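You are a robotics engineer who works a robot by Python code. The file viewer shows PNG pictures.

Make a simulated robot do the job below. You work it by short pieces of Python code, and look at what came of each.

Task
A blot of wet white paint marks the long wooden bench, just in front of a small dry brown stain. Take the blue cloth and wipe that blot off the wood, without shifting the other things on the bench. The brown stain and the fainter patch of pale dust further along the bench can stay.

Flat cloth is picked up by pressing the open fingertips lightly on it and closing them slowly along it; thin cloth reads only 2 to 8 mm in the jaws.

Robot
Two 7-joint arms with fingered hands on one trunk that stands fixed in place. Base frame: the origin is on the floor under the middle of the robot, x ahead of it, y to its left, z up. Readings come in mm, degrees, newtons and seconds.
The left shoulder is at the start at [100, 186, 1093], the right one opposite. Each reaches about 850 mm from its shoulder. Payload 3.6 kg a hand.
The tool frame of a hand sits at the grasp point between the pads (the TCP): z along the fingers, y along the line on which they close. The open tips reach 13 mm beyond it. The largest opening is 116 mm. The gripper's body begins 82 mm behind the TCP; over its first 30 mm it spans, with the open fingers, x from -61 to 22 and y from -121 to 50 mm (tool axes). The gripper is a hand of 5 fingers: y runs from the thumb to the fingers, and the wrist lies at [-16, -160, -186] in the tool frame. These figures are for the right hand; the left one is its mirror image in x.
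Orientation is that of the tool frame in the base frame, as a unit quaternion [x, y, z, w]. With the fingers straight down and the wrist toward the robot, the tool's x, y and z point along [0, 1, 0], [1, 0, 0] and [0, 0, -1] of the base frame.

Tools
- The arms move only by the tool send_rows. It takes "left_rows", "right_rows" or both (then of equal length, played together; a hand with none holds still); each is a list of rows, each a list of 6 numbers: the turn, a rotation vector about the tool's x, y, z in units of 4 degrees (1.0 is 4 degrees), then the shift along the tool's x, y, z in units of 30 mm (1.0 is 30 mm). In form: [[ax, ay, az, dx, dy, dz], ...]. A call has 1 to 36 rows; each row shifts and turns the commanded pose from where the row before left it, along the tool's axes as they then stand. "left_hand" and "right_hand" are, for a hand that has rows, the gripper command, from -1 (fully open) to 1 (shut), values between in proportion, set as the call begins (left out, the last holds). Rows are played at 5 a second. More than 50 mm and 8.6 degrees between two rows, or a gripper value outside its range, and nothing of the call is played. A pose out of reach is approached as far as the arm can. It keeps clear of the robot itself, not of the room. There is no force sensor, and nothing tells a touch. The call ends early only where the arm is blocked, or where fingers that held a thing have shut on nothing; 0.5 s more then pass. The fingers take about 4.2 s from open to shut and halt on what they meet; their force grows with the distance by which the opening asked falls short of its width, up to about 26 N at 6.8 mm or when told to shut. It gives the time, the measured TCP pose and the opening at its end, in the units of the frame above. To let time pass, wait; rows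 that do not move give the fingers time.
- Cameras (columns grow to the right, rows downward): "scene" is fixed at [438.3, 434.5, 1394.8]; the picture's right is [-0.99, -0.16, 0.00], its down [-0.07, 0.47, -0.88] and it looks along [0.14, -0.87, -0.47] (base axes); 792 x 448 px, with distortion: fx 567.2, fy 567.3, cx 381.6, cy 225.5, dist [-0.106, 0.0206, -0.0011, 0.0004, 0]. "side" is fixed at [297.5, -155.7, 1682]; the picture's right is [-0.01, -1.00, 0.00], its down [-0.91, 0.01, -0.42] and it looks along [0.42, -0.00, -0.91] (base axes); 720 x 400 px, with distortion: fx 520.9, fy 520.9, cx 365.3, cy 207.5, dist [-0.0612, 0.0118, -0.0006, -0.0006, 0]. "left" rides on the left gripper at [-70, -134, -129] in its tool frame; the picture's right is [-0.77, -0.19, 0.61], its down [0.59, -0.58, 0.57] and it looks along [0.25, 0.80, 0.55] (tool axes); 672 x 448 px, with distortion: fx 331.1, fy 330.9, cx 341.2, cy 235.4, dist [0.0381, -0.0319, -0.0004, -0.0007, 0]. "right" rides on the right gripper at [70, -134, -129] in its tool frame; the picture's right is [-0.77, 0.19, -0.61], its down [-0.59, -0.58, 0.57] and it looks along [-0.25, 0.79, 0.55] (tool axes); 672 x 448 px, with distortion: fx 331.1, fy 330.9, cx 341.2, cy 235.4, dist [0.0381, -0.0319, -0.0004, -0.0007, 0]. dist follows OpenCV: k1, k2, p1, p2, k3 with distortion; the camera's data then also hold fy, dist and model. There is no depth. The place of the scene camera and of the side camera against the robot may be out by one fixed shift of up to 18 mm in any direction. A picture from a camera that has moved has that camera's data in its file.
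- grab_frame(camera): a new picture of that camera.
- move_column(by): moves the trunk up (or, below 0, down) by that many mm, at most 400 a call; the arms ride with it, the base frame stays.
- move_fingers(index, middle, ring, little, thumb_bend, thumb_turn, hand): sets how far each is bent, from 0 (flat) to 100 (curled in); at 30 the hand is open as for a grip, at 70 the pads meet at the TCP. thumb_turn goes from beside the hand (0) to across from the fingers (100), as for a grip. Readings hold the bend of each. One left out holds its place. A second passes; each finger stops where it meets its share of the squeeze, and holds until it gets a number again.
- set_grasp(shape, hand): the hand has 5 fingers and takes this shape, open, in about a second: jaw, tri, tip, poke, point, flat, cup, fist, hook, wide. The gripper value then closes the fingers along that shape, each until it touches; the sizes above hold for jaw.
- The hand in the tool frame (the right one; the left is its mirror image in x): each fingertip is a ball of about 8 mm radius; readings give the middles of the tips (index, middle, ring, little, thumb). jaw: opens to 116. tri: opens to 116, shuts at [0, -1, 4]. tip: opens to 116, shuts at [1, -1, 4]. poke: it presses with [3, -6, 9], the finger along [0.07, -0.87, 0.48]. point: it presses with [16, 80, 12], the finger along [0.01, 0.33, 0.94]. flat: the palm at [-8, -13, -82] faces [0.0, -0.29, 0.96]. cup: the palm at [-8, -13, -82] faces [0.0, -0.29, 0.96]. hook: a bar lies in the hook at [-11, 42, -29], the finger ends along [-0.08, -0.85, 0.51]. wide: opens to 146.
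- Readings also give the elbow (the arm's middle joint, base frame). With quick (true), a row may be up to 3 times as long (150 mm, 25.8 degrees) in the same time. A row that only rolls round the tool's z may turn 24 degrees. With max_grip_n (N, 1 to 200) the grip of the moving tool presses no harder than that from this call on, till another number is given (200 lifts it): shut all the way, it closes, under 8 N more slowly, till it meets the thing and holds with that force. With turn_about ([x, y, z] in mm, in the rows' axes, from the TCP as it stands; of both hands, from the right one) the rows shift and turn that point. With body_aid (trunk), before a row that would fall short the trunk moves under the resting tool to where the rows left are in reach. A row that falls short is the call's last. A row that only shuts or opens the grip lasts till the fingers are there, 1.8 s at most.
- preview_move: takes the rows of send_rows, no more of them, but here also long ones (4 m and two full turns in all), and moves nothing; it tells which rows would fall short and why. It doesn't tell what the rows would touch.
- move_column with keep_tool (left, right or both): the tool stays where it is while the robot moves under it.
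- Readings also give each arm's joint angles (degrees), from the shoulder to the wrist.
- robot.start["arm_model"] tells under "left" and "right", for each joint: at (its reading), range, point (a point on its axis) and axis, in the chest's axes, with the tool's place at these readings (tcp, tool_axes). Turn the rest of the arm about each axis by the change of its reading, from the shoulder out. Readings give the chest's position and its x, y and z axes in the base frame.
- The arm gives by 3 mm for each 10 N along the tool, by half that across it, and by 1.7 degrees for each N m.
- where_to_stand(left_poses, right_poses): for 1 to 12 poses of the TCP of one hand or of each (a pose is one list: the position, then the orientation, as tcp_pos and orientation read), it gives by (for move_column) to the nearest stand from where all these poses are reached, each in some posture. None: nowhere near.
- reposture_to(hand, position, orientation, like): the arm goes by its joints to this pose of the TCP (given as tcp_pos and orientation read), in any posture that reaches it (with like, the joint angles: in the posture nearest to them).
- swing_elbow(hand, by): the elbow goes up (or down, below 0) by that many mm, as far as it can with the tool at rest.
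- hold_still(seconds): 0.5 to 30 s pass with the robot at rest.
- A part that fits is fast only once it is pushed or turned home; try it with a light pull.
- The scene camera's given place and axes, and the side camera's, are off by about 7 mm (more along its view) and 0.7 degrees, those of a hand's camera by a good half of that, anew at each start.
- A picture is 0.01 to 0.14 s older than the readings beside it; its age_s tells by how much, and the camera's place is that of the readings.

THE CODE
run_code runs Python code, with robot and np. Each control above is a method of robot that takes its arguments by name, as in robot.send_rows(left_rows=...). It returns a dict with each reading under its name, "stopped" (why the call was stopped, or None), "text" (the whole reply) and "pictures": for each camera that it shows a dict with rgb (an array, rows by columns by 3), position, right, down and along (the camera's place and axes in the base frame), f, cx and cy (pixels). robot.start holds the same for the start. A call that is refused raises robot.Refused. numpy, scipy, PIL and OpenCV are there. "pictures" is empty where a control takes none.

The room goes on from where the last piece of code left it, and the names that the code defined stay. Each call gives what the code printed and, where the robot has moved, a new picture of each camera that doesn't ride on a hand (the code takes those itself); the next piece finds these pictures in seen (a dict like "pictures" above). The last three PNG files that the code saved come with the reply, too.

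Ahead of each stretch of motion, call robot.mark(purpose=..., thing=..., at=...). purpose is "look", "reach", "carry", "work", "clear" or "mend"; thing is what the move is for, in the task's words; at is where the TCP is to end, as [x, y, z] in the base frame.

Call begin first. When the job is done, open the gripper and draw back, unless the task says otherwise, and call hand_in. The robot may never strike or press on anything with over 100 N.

Request:
begin()

```text
The code runs in /workdir/runs/start0.
t: 0.0
left_tcp_pos: [492.8, 79.5, 1108.2]
left_orientation: [0.707, 0.707, 0.0, 0.0]
left_gripper_width: 115.9
left_shape: jaw
left_bend: [30.0, 30.0, 30.0, 30.0, 30.0, 98.0]
left_fingertips: [[-9.1, 65.6, 5.3], [9.3, 65.7, 5.0], [28.0, 65.7, 0.0], [44.5, 65.8, -20.2], [-0.1, -66.7, 3.9]]
left_joint angles: [98.0, 57.0, -34.2, 127.1, 70.2, -115.2, 77.7]
left_elbow: [359.7, 348.0, 1155.0]
right_tcp_pos: [461.0, -380.6, 1127.0]
right_orientation: [0.707, 0.708, 0.001, -0.001]
right_gripper_width: 116.0
right_shape: jaw
right_bend: [30.0, 30.0, 30.0, 30.0, 30.0, 98.0]
right_fingertips: [[9.2, 65.9, 4.3], [-10.1, 65.8, 4.8], [-27.1, 65.9, 1.1], [-43.3, 66.2, -20.2], [-0.6, -67.4, 4.3]]
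right_joint angles: [10.7, 93.8, 48.0, 112.3, 89.7, -89.5, 27.0]
right_elbow: [113.5, -498.8, 1114.7]
trunk travel left (down, up): [-272.0, 491.0]
chest position: [56.6, -0.4, 1078.5]
chest axes: [[0.9819, -0.0002, -0.1894], [0.0002, 1.0, 0.0002], [0.1894, -0.0003, 0.9819]]
at 0 s; pictures: scene, side
```

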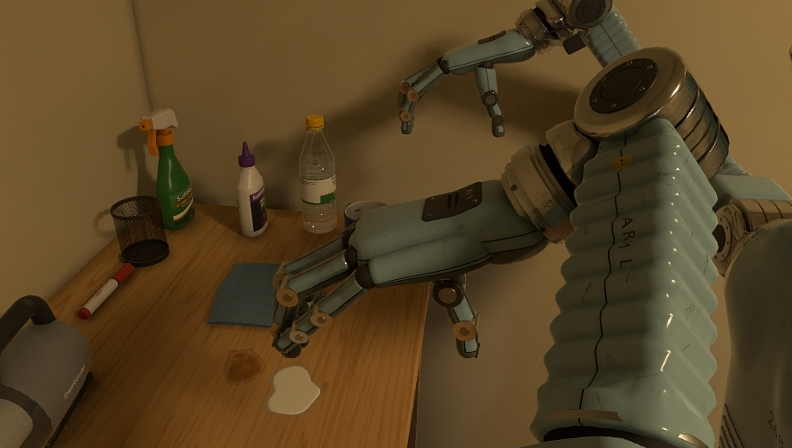

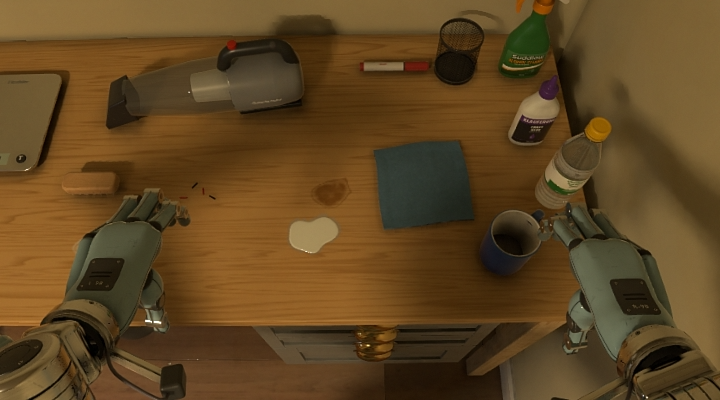

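```python
from PIL import Image
import cv2, json
print({k:v for k,v in robot.start.items() if k not in('pictures','text')})
P={}
for c in ['scene','side','left','right']:
    r=robot.grab_frame(camera=c); P[c]=r['pictures'][c]
    print(c,{k:v for k,v in P[c].items() if k!='rgb'})
def save(p,name,s=2,crop=None,gain=1.0):
    a=np.asarray(p['rgb'])
    if crop: a=a[crop[1]:crop[3],crop[0]:crop[2]]
    a=np.clip(a.astype(float)*gain,0,255).astype(np.uint8)
    Image.fromarray(a).resize((int(a.shape[1]*s),int(a.shape[0]*s)),Image.BICUBIC).save(name)
save(P['side'],'side.png',2,gain=1.5)
save(P['left'],'left.png',2,gain=1.5)
save(P['right'],'right.png',2,gain=1.5)
```

```text
{'stopped': None, 't': 0.0, 'left_tcp_pos': [492.8, 79.5, 1108.2], 'left_orientation': [0.707, 0.707, 0.0, 0.0], 'left_gripper_width': 115.9, 'left_shape': 'jaw', 'left_bend': [30.0, 30.0, 30.0, 30.0, 30.0, 98.0], 'left_fingertips': [[-9.1, 65.6, 5.3], [9.3, 65.7, 5.0], [28.0, 65.7, 0.0], [44.5, 65.8, -20.2], [-0.1, -66.7, 3.9]], 'left_joint angles': [98.0, 57.0, -34.2, 127.1, 70.2, -115.2, 77.7], 'left_elbow': [359.7, 348.0, 1155.0], 'right_tcp_pos': [461.0, -380.6, 1127.0], 'right_orientation': [0.707, 0.708, 0.001, -0.001], 'right_gripper_width': 116.0, 'right_shape': 'jaw', 'right_bend': [30.0, 30.0, 30.0, 30.0, 30.0, 98.0], 'right_fingertips': [[9.2, 65.9, 4.3], [-10.1, 65.8, 4.8], [-27.1, 65.9, 1.1], [-43.3, 66.2, -20.2], [-0.6, -67.4, 4.3]], 'right_joint angles': [10.7, 93.8, 48.0, 112.3, 89.7, -89.5, 27.0], 'right_elbow': [113.5, -498.8, 1114.7], 'trunk travel left (down, up)': [-272.0, 491.0], 'chest position': [56.6, -0.4, 1078.5], 'chest axes': [[0.9819, -0.0002, -0.1894], [0.0002, 1.0, 0.0002], [0.1894, -0.0003, 0.9819]], 'arm_model': {'left': {'at': [97.95, 57.04, -34.25, 127.07, 70.22, -115.17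, 77.69], 'range': [[-66.0, 170.0], [-23.0, 147.0], [-147.0, 147.0], [2.0, 144.0], [-164.0, 164.0], [-115.0, 115.0], [-172.0, 172.0]], 'point': [[19.6, 124.8, 0.0], [39.5, 186.1, 21.9], [110.7, 240.5, 49.1], [283.8, 347.8, 133.2], [281.4, 268.1, 187.8], [229.5, 94.9, 263.2], [276.6, 94.9, 234.8]], 'axis': [[0.0001, -0.9554, -0.2953], [-0.1387, -0.2925, 0.9462], [-0.7602, -0.5808, -0.291], [0.6027, -0.4634, -0.6497], [0.2647, 0.8841, -0.385], [-0.5044, -0.2133, -0.8367], [-0.8564, 0.0003, 0.5162]], 'slides': [False, False, False, False, False, False, False], 'tcp': [422.0, 78.6, 110.5], 'tool_axes': [[0.0002, 1.0, -0.0003], [0.9819, -0.0001, 0.1894], [0.1894, -0.0003, -0.9819]]}, 'right': {'at': [10.66, 93.76, 48.03, 112.28, 89.72, -89.48, 26.97], 'range': [[-66.0, 170.0], [-23.0, 147.0], [-147.0, 147.0], [2.0, 144.0], [-164.0, 164.0], [-115.0, 115.0], [-172.0, 172.0]], 'point': [[19.6, -124.3, 0.1], [23.3, -192.3, 0.4], [27.3, -285.6, 7.0], [52.0, -500.8, 46.9], [102.0, -485.0, 128.1], [193.7, -396.2, 276.6], [240.8, -396.2, 248.3]], 'axis': [[-0.0001, -0.9553, 0.2957], [-0.9827, -0.0547, -0.177], [0.0429, -0.9966, 0.0697], [-0.8511, 0.0001, 0.525], [0.4679, 0.4536, 0.7585], [0.2339, -0.8912, 0.3886], [0.8565, -0.0003, -0.5161]], 'slides': [False, False, False, False, False, False, False], 'tcp': [386.2, -380.1, 124.0], 'tool_axes': [[0.0003, 1.0, -0.0002], [0.9819, -0.0002, 0.1896], [0.1896, -0.0002, -0.9819]]}}}
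scene {'position': array([ 438.3,  434.5, 1394.8]), 'right': array([-0.9875, -0.1574,  0.    ]), 'down': array([-0.0748,  0.4691, -0.88  ]), 'along': array([ 0.1385, -0.869 , -0.475 ]), 'f': 567.2, 'cx': 381.6, 'cy': 225.5, 'fy': 567.3, 'dist': array([-0.106 ,  0.0206, -0.0011,  0.0004,  0.    ]), 'model': 'radial', 'age_s': 0.047}
side {'position': array([ 297.5, -155.7, 1682. ]), 'right': array([-0.0079, -1.    ,  0.    ]), 'down': array([-0.9061,  0.0072, -0.4229]), 'along': array([ 0.4229, -0.0034, -0.9062]), 'f': 520.9, 'cx': 365.3, 'cy': 207.5, 'fy': 520.9, 'dist': array([-0.0612,  0.0118, -0.0006, -0.0006,  0.    ]), 'model': 'radial', 'age_s': 0.027}
left {'position': array([ 358.4,    7.6, 1236.9]), 'right': array([-0.1874, -0.7684, -0.6119]), 'down': array([-0.5765,  0.5904, -0.5649]), 'along': array([ 0.7952,  0.2469, -0.5537]), 'f': 331.1, 'cx': 341.2, 'cy': 235.4, 'fy': 330.9, 'dist': array([ 0.0381, -0.0319, -0.0004, -0.0007,  0.    ]), 'model': 'radial', 'age_s': 0.045}
right {'position': array([ 326. , -309.1, 1257.2]), 'right': array([ 0.1877, -0.7687,  0.6114]), 'down': array([-0.5771, -0.59  , -0.5647]), 'along': array([ 0.7948, -0.2469, -0.5544]), 'f': 331.1, 'cx': 341.2, 'cy': 235.4, 'fy': 330.9, 'dist': array([ 0.0381, -0.0319, -0.0004, -0.0007,  0.    ]), 'model': 'radial', 'age_s': 0.047}
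at 0 s; pictures: side.png, left.png, right.png
```

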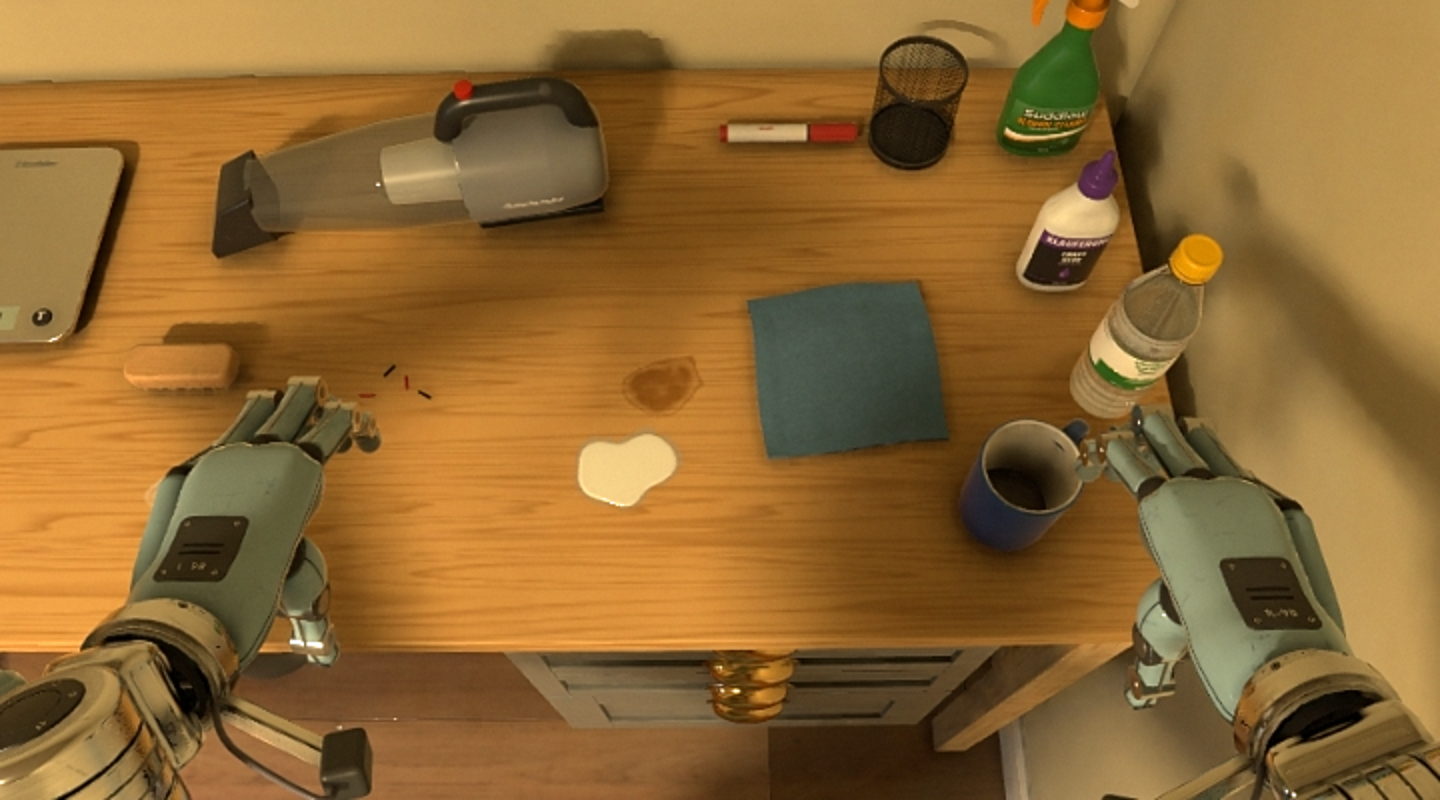

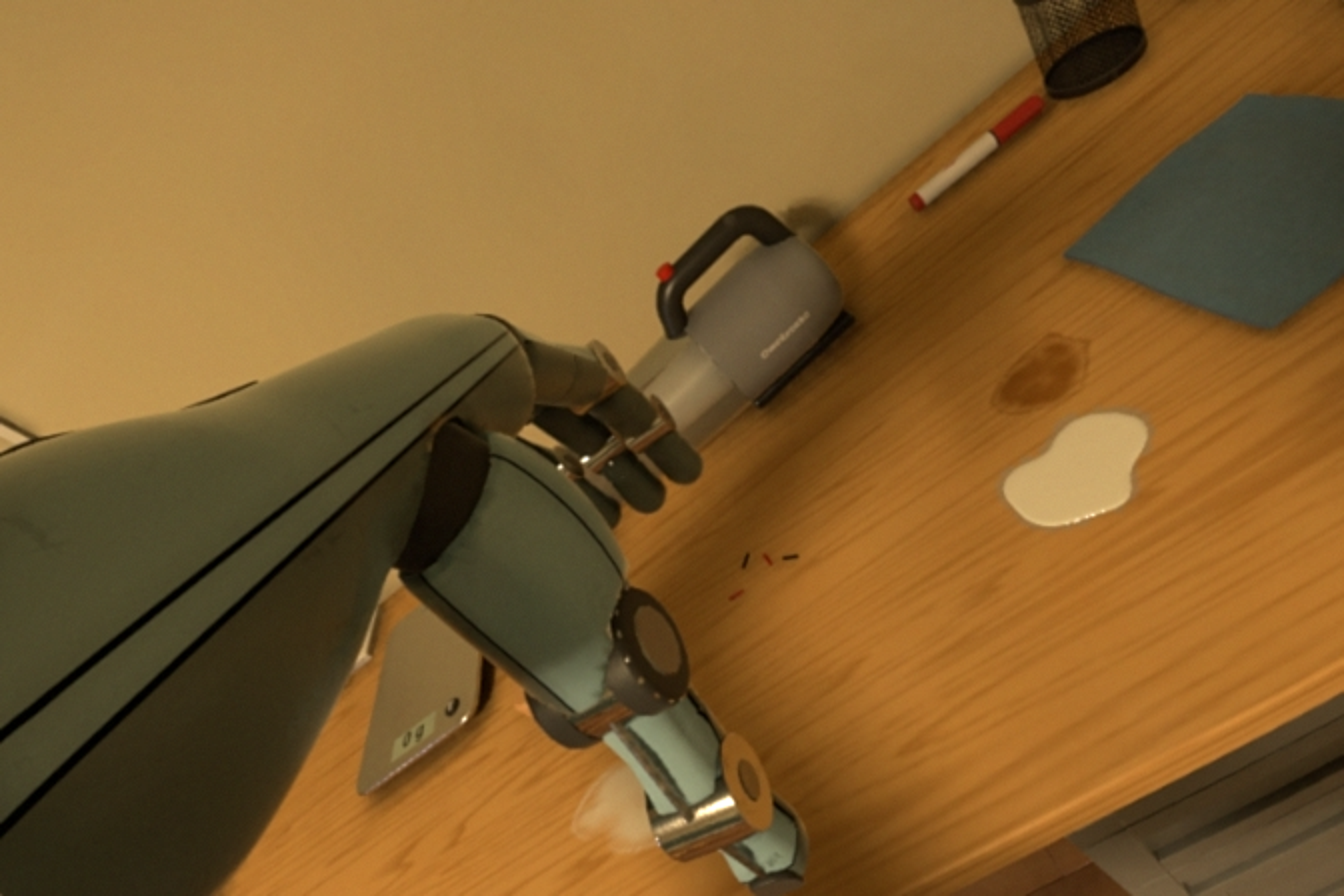

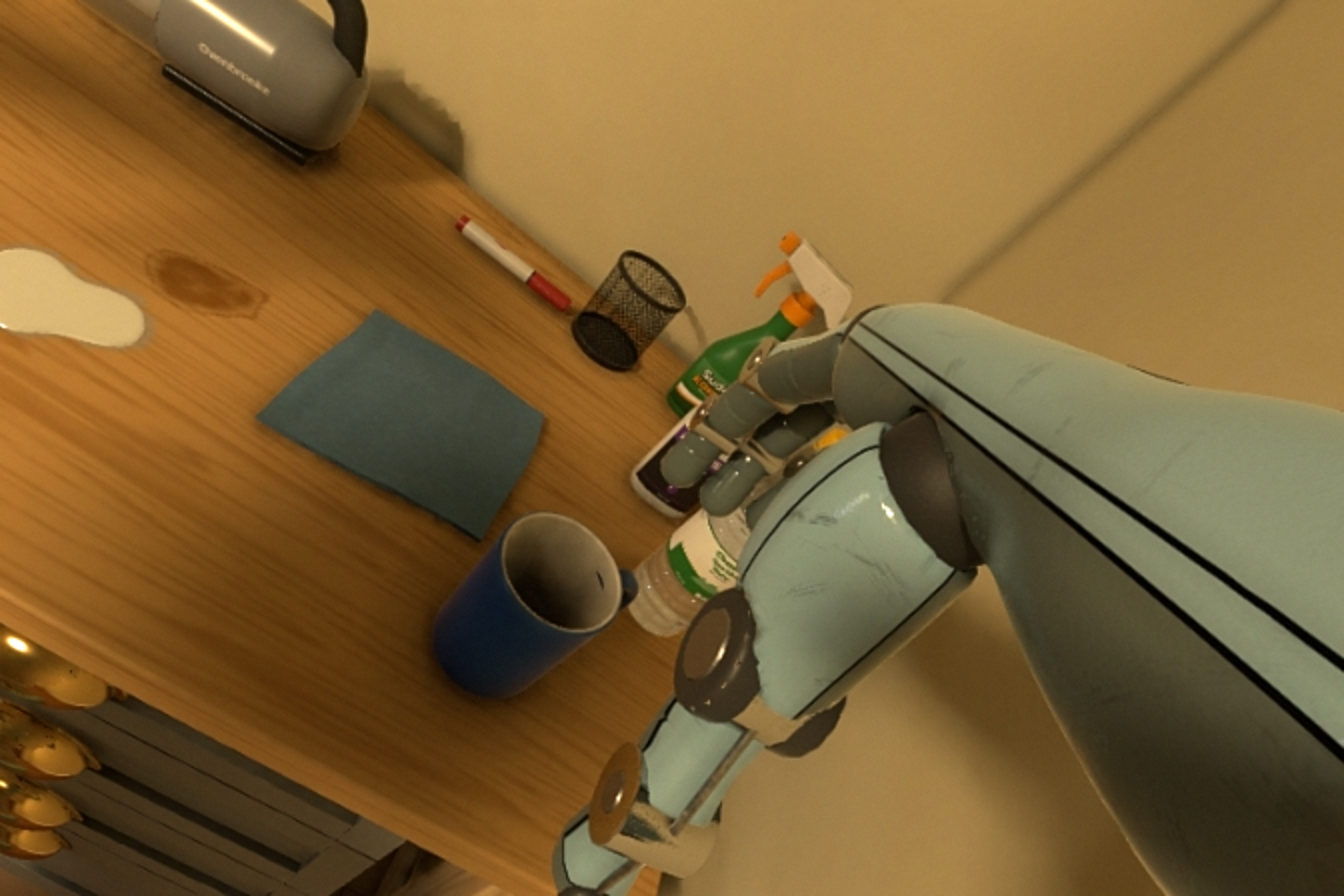

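```python
def ray(p,uv):
    K=np.array([[p['f'],0,p['cx']],[0,p['fy'],p['cy']],[0,0,1]])
    n=cv2.undistortPoints(np.array([[uv]],float),K,np.array(p['dist']))[0,0]
    d=n[0]*np.array(p['right'])+n[1]*np.array(p['down'])+np.array(p['along'])
    return np.array(p['position'],float),d/np.linalg.norm(d)
def tri(obs):
    A=np.zeros((3,3));b=np.zeros(3);R=[]
    for p,uv in obs:
        o,d=ray(p,uv);M=np.eye(3)-np.outer(d,d);A+=M;b+=M@o;R.append((o,M))
    x=np.linalg.solve(A,b)
    return x.round(1),[round(float(np.linalg.norm(M@(x-o))),1) for o,M in R]
def onz(p,uv,z):
    o,d=ray(p,uv);return (o+d*(z-o[2])/d[2]).round(1)
def proj(p,X):
    K=np.array([[p['f'],0,p['cx']],[0,p['fy'],p['cy']],[0,0,1]])
    R=np.array([p['right'],p['down'],p['along']])
    Y=(np.atleast_2d(X)-p['position'])@R.T
    return cv2.projectPoints(Y.astype(float),np.zeros(3),np.zeros(3),K,np.array(p['dist']))[0][:,0]
h=lambda u,v:((u+.5)/2-.5,(v+.5)/2-.5)
pts={'A':dict(side=h(749,301),left=h(1066,256),right=h(376,310),scene=(208,322)),
'B':dict(side=h(768,458),left=h(1270,329),right=h(257,417)),
'C':dict(side=h(948,438),right=h(482,541)),
'D':dict(side=h(918,281),left=h(1248,95),right=h(545,417),scene=(236,263)),
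'mark':dict(side=h(721,132),left=h(912,205),right=h(460,221),scene=(82,315)),
'c1':dict(side=h(389,370),left=h(745,560)),
'c2':dict(side=h(407,382),left=h(768,559)),
'c3':dict(side=h(424,394),left=h(790,557)),
'c4':dict(side=h(367,396),left=h(737,595)),
'stain':dict(side=h(660,385),left=h(1042,373),right=h(205,285),scene=(242,366)),
}
for k,o in pts.items():
    print(k,tri([(P[c],uv) for c,uv in o.items()]), tri([(P[c],uv) for c,uv in o.items() if c in('left','right')]) if 'left' in o and 'right' in o else '')
save(P['scene'],'scene.png',3,crop=(0,160,460,448),gain=1.8)
save(P['side'],'side.png',5,crop=(270,120,560,290),gain=1.6)
save(P['right'],'right.png',4,crop=(0,100,340,360),gain=1.6)
```

```text
A (array([ 789.3, -176.2,  878.3]), [3.0, 5.8, 3.3, 5.2]) (array([ 777.7, -177.1,  887.5]), [2.0, 2.0])
B (array([ 627. , -189.7,  888.1]), [2.0, 1.8, 3.1]) (array([ 625. , -190. ,  889.2]), [2.2, 2.2])
C (array([ 654.7, -345.2,  869. ]), [1.2, 1.2]) 
D (array([ 806.9, -332.3,  881.7]), [4.0, 6.3, 3.8, 5.2]) (array([ 797.2, -331.8,  888.6]), [3.2, 3.2])
mark (array([ 982.8, -151.6,  882.3]), [5.4, 6.8, 3.6, 6.2]) (array([ 968. , -153.2,  891.3]), [3.5, 3.5])
c1 (array([713.1, 136.2, 889.1]), [0.1, 0.1]) 
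c2 (array([702.6, 119.8, 886.6]), [0.0, 0.0]) 
c3 (array([690.3, 103.3, 888. ]), [0.1, 0.1]) 
c4 (array([688.5, 152. , 888.7]), [0.1, 0.1]) 
stain (array([706.2, -98.7, 876.3]), [3.1, 7.6, 4.5, 5.7]) (array([ 694. , -102.2,  888.2]), [3.0, 3.0])
at 0 s; pictures: scene.png, side.png, right.png
```

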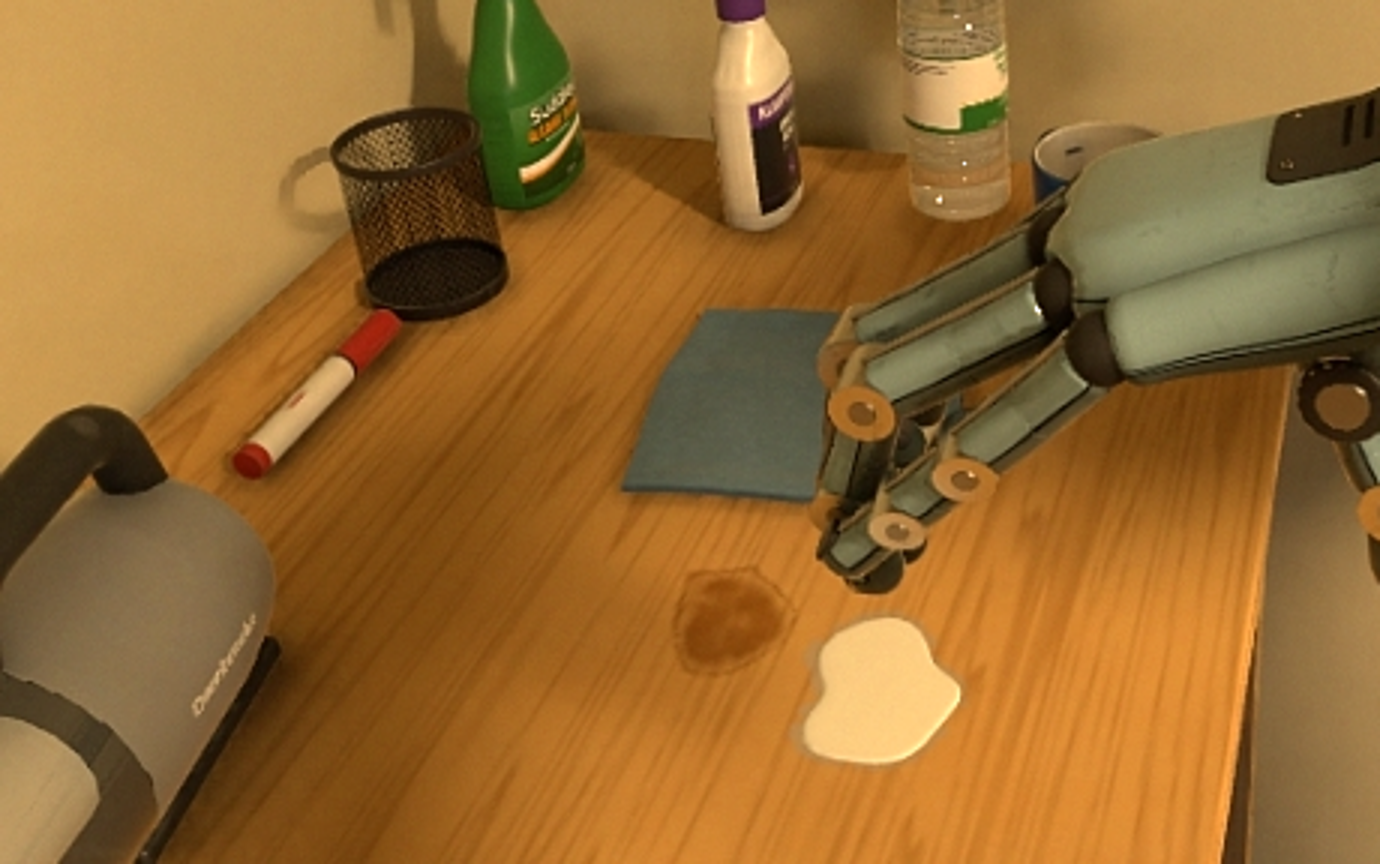

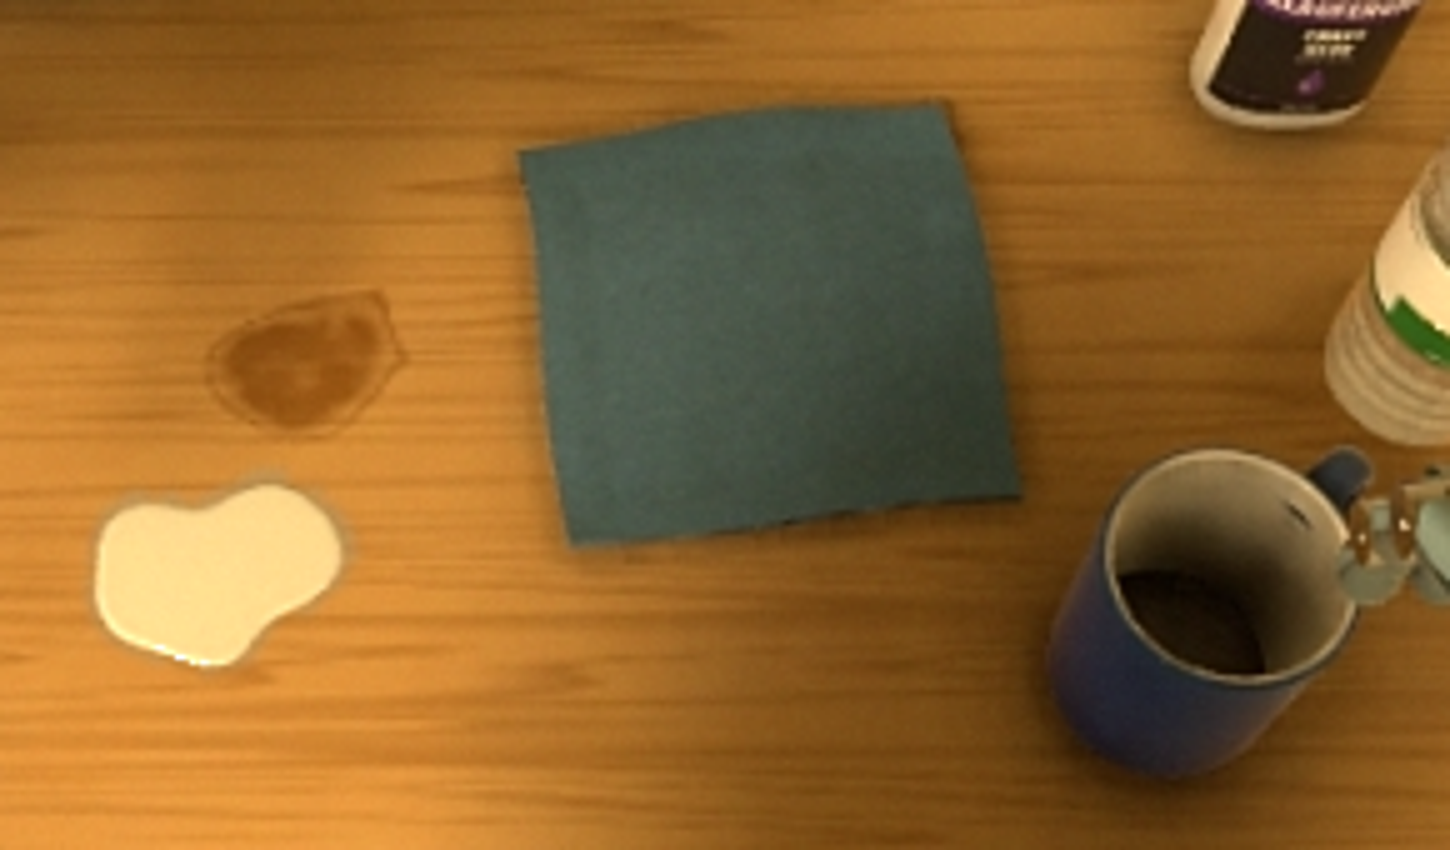

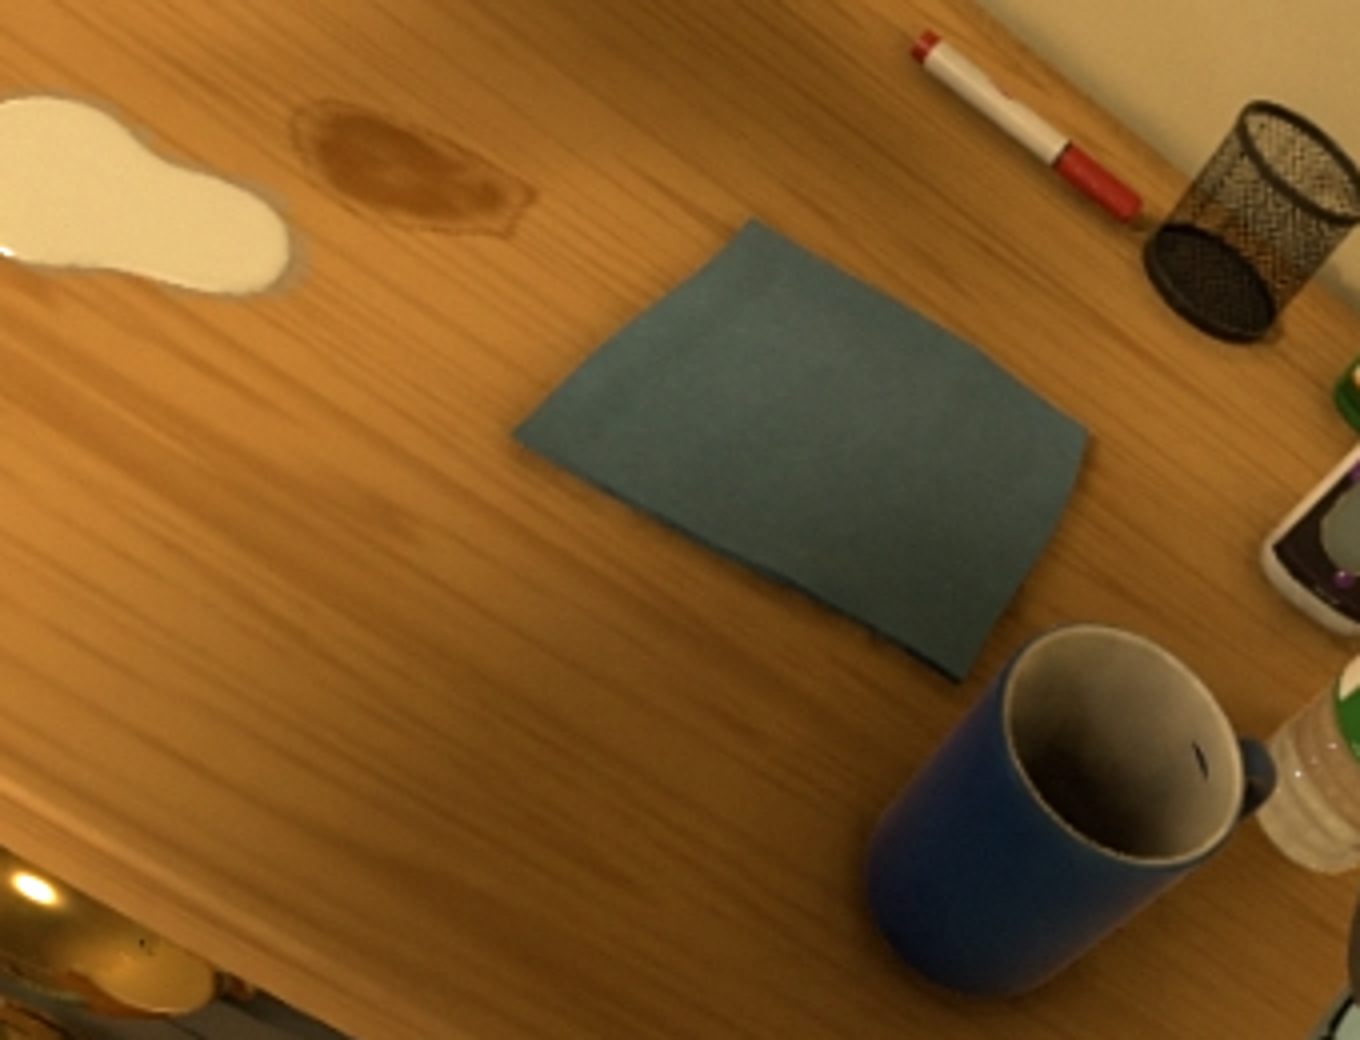

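```python
from scipy.spatial.transform import Rotation as Rot
from PIL import ImageDraw
S=robot.start
def tips(r,hand):
    R=Rot.from_quat(r[hand+'_orientation']).as_matrix()
    return np.array(r[hand+'_fingertips'])@R.T+np.array(r[hand+'_tcp_pos'])
def tile(p,X,half=30,s=8,gain=1.7):
    uv=proj(p,X); c=uv.mean(0).astype(int)
    a=np.clip(np.asarray(p['rgb']).astype(float)*gain,0,255).astype(np.uint8)
    im=Image.fromarray(a).crop((c[0]-half,c[1]-half,c[0]+half,c[1]+half)).resize((2*half*s,2*half*s),Image.BICUBIC)
    d=ImageDraw.Draw(im)
    for q,x in zip(uv,np.atleast_2d(X)):
        r=8*p['f']/((x-p['position'])@p['along'])*s
        q=(q-c+half+.5)*s
        d.ellipse((q[0]-r,q[1]-r,q[0]+r,q[1]+r),outline='red')
    return im
TL,TR=tips(S,'left'),tips(S,'right')
ims=[tile(P['side'],TL[:4]),tile(P['side'],TL[4:]),tile(P['side'],TR[:4]),tile(P['side'],TR[4:]),
tile(P['scene'],TL[:4]),tile(P['scene'],TL[4:]),tile(P['scene'],TR[:4]),tile(P['scene'],TR[4:]),
tile(P['left'],TL[:3],40,6),tile(P['left'],TL[4:],40,6),tile(P['right'],TR[:3],40,6),tile(P['right'],TR[4:],40,6)]
W=Image.new('RGB',(480*4,480*3))
for i,m in enumerate(ims):W.paste(m,(480*(i%4),480*(i//4)))
W.save('t.png')
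def top(p,z,x0=450,x1=1050,y0=-500,y1=200,s=1.0,gain=1.5):
    xs=x1-np.arange(int((x1-x0)*s))/s; ys=y1-np.arange(int((y1-y0)*s))/s
    X,Y=np.meshgrid(xs,ys,indexing='ij')
    Q=np.stack([X.ravel(),Y.ravel(),np.full(X.size,z)],1)
    R=np.array([p['right'],p['down'],p['along']]);C=(Q-p['position'])@R.T
    x=C[:,0]/C[:,2];y=C[:,1]/C[:,2];r2=x*x+y*y;k=p['dist']
    f=1+k[0]*r2+k[1]*r2*r2
    u=(x*f+2*k[2]*x*y+k[3]*(r2+2*x*x))*p['f']+p['cx'];v=(y*f+k[2]*(r2+2*y*y)+2*k[3]*x*y)*p['fy']+p['cy']
    bad=(r2>2.2)|(C[:,2]<=0);u[bad]=-10
    a=cv2.remap(np.asarray(p['rgb']),u.reshape(X.shape).astype(np.float32),v.reshape(X.shape).astype(np.float32),cv2.INTER_CUBIC)
    return np.clip(a*gain,0,255).astype(np.uint8)
T={c:top(P[c],884) for c in P}
Image.fromarray(np.vstack([np.hstack([T['side'],T['scene']]),np.hstack([T['left'],T['right']])])).save('top.png')
```

```text
at 0 s; pictures: t.png, top.png
```

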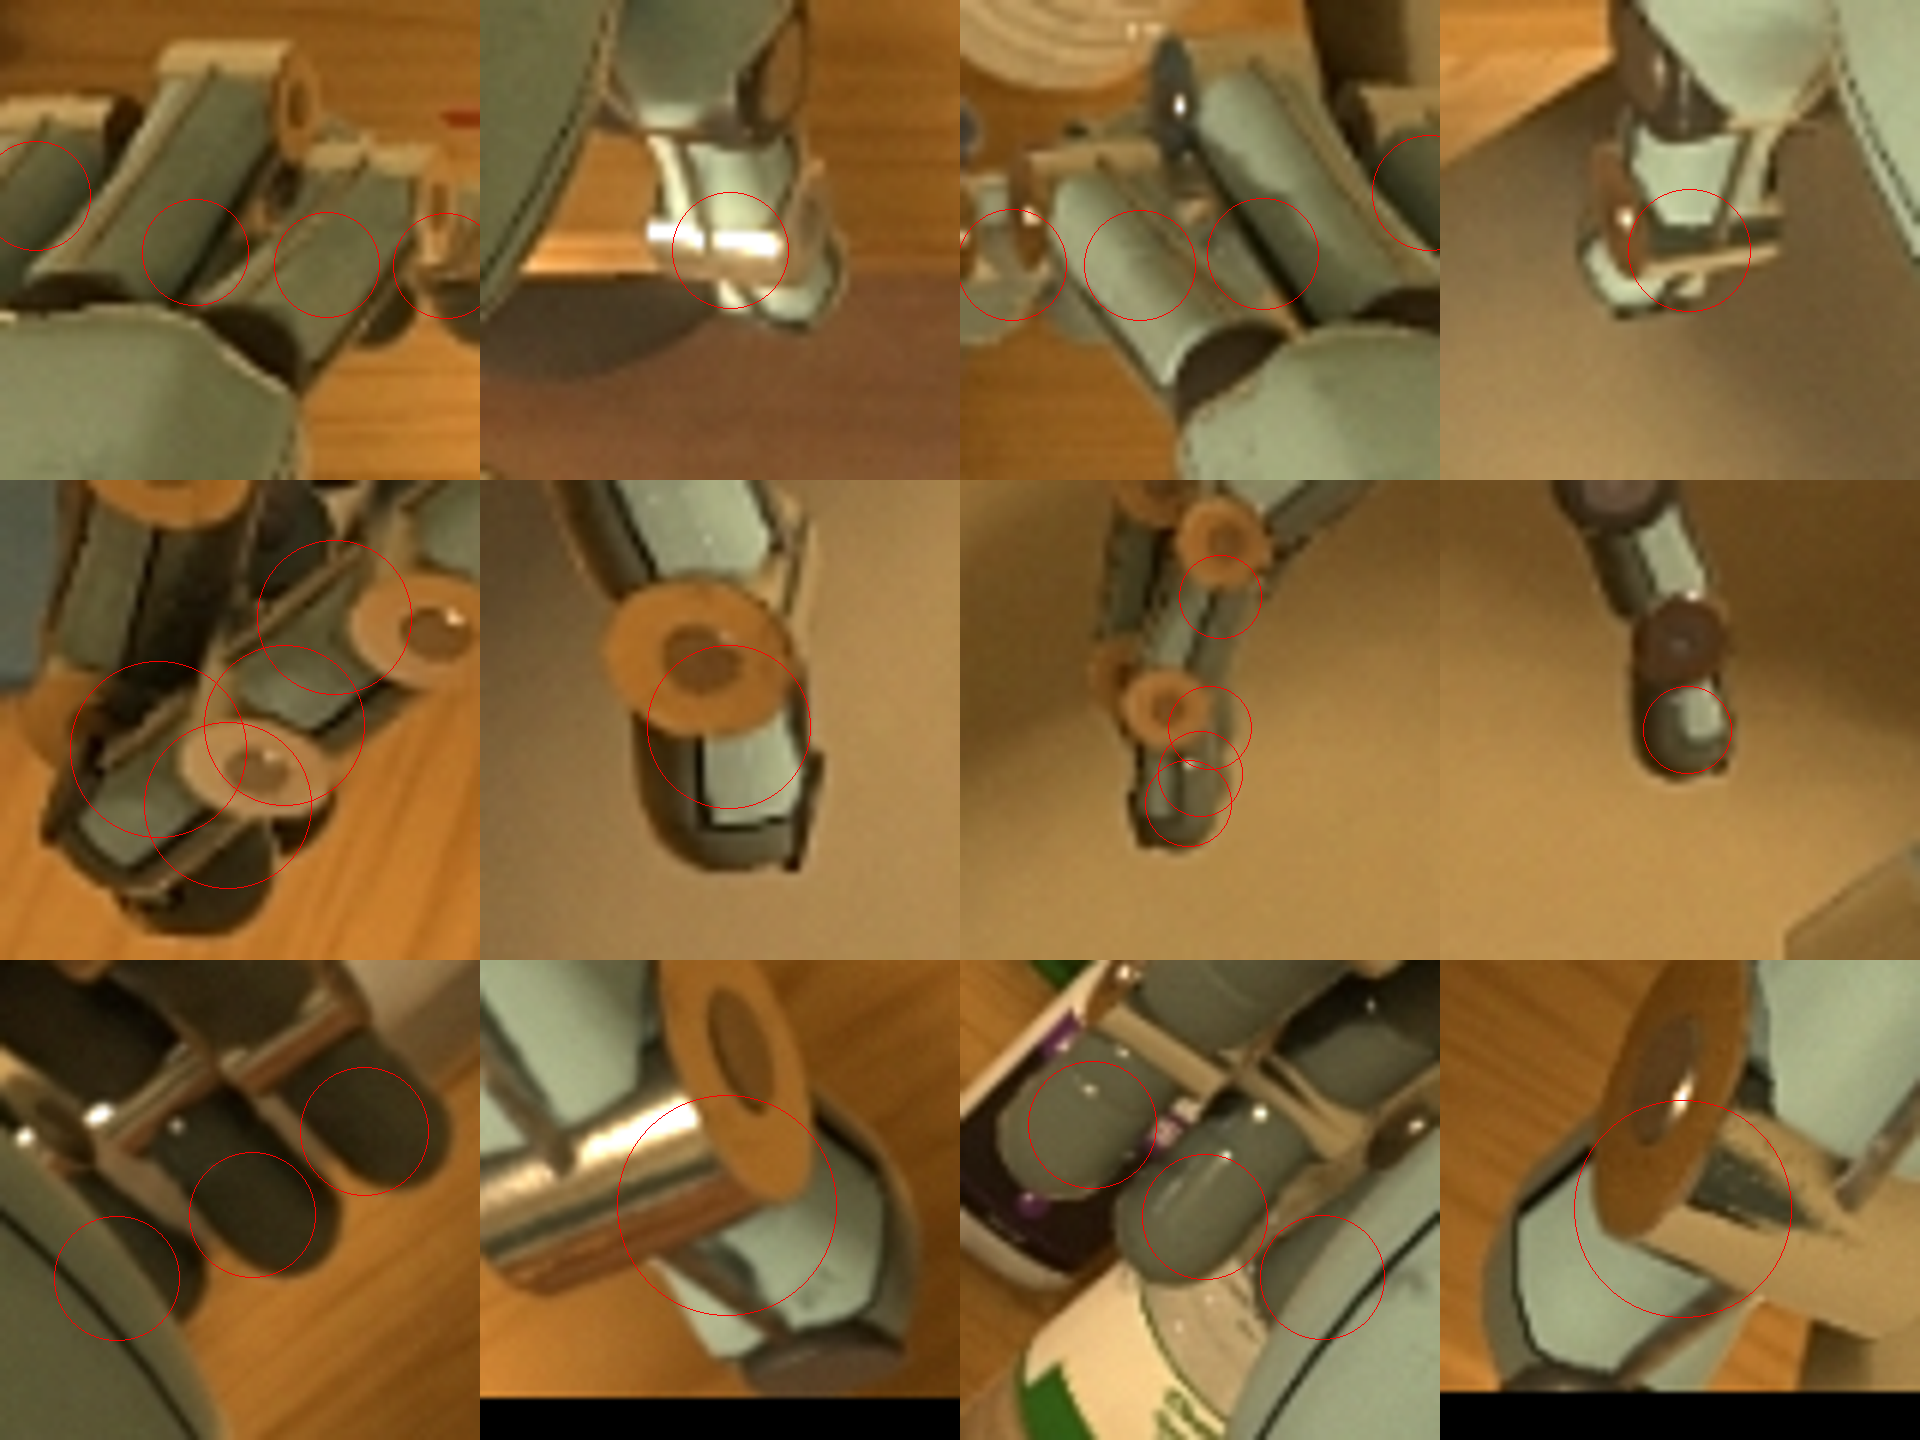

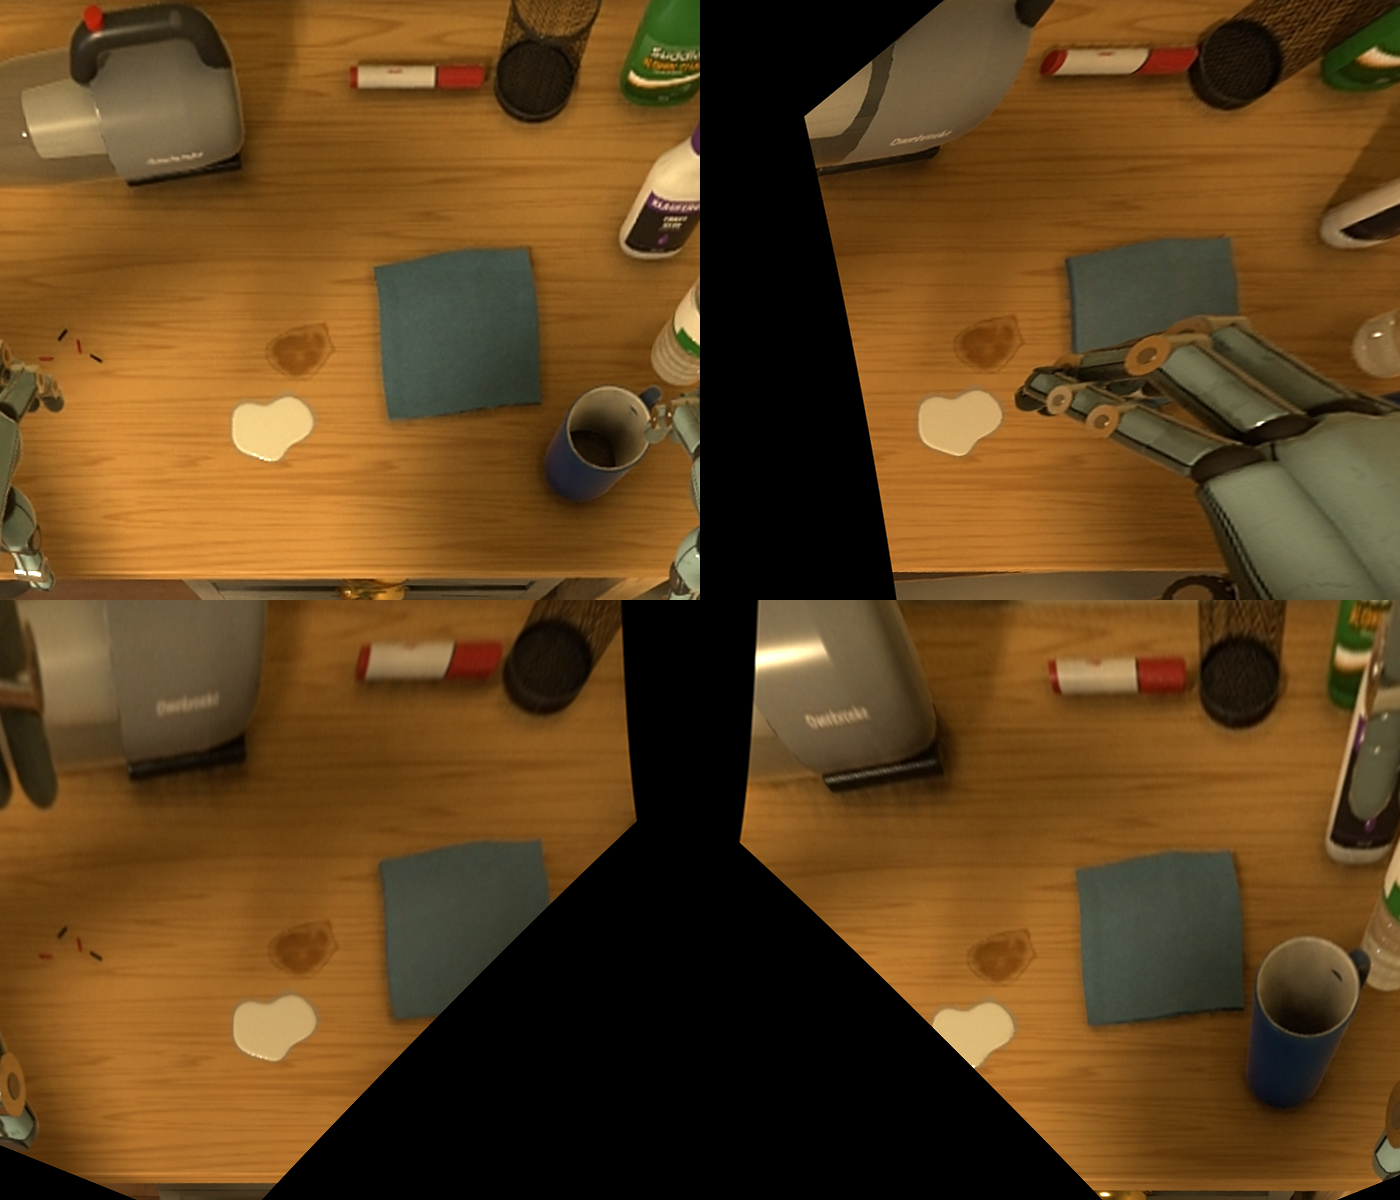

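```python
print('mug rim',tri([(P['side'],h(1031,466)),(P['right'],h(560,572))]))
print('bottle cap',tri([(P['side'],h(1199,254)),(P['scene'],(314,118))]))
R0=Rot.from_matrix(np.array([[0,1,0],[1,0,0],[0,0,-1.]]).T)
cmd={'p':np.array(S['right_tcp_pos'],float),'R':Rot.from_quat(S['right_orientation'])}
def mkrows(ps,Rs=None):
    p,R=cmd['p'].copy(),cmd['R'];rows=[]
    for i,q in enumerate(ps):
        Rn=Rs[i] if Rs is not None else R
        d=R.inv().apply(np.array(q,float)-p)/30
        a=np.degrees((R.inv()*Rn).as_rotvec())/4
        rows.append([float(v) for v in (*a,*d)]);p=np.array(q,float);R=Rn
    return rows,p,R
def show(r):
    print({k:r[k] for k in ['t','stopped','right_tcp_pos','right_orientation','right_gripper_width','right_bend','right_fingertips','right_elbow','right_joint angles','chest position'] if k in r},'cmd',cmd['p'].round(1))
def go(ps,Rs=None,**kw):
    rows,p,R=mkrows(ps,Rs)
    r=robot.send_rows(right_rows=rows,**kw)
    cmd['p'],cmd['R']=p,R
    show(r);return r
def bez(ctrl,n):
    ctrl=np.array(ctrl,float);out=[]
    for i in range(1,n+1):
        t=i/n;t=t*t*(3-2*t);c=ctrl.copy()
        while len(c)>1:c=c[:-1]*(1-t)+c[1:]*t
        out.append(c[0])
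    return out
def slerp(Ra,Rb,n):
    v=(Ra.inv()*Rb).as_rotvec()
    return [Ra*Rot.from_rotvec(v*((i/n)**2*(3-2*i/n))) for i in range(1,n+1)]
Rg=Rot.from_euler('z',4,degrees=True)*R0
ps=bez([cmd['p'],[600,-270,1110],[714,-254,1050],[714,-254,945]],14);Rs=slerp(cmd['R'],Rg,14)
rows,_,_=mkrows(ps+[[714,-254,895],[714,-254,950],[623,-150,950],[623,-150,897],[623,0,897],[570,-70,897],[570,-150,897]],Rs+[Rg]*7)
print(robot.preview_move(right_rows=rows)['text'])
```

```text
mug rim (array([ 591. , -384.7,  959.8]), [1.0, 1.0])
bottle cap (array([ 697.5, -479.5, 1093.1]), [5.1, 5.1])
every row is in reach
right fingertips at the last pose, as now bent (base frame): [[634.0, -137.0, 892.0], [636.0, -156.0, 892.0], [637.0, -174.0, 897.0], [638.0, -190.0, 917.0], [502.0, -155.0, 893.0]]
at 0 s; pictures: scene, side
```

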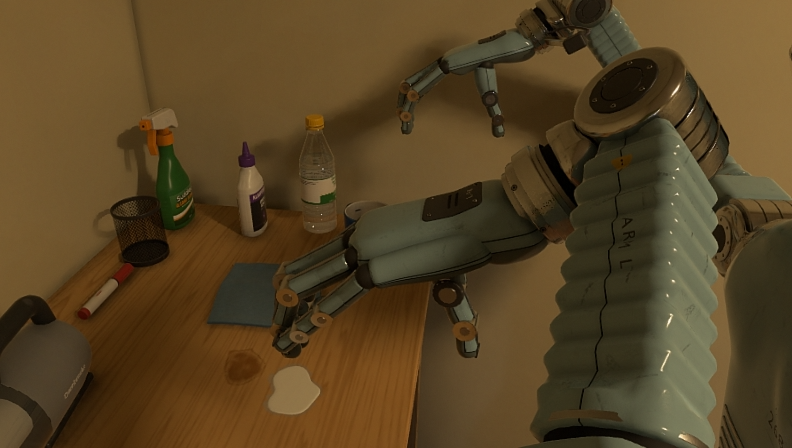

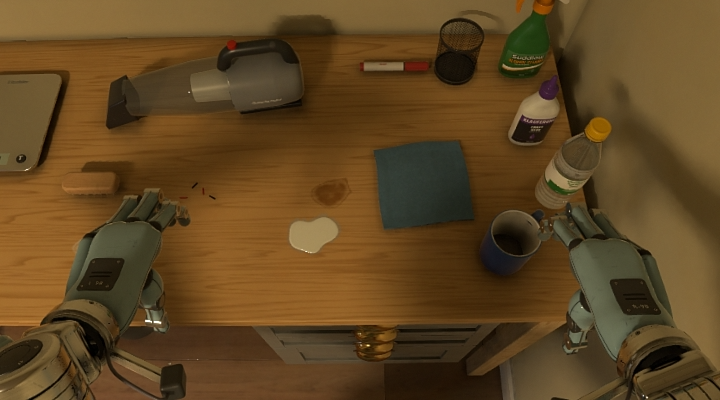

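```python
robot.mark(purpose='reach',thing='blue cloth',at=[714,-254,903])
r=go(ps,Rs,right_hand=-0.4)
P1={c:robot.grab_frame(camera=c)['pictures'][c] for c in ['right','left','scene','side']}
save(P1['right'],'right.png',2,gain=1.5);save(P1['left'],'left.png',2,gain=1.5)
```

```text
{'t': 3.9, 'stopped': None, 'right_tcp_pos': [713.2, -255.3, 945.2], 'right_orientation': [0.683, 0.731, 0.0, 0.0], 'right_gripper_width': 81.4, 'right_bend': [42.0, 42.0, 42.0, 42.0, 42.0, 99.0], 'right_fingertips': [[8.7, 48.0, 5.3], [-9.5, 47.7, 4.5], [-28.2, 50.1, -0.5], [-44.5, 51.7, -16.7], [-0.4, -48.7, 5.2]], 'right_elbow': [287.2, -379.8, 1191.7], 'right_joint angles': [-65.8, 146.5, 70.5, 78.0, 85.7, -33.4, 40.5], 'chest position': [58.2, -1.0, 1078.5]} cmd [ 714. -254.  945.]
at 4 s; pictures: scene, side, right.png, left.png
```

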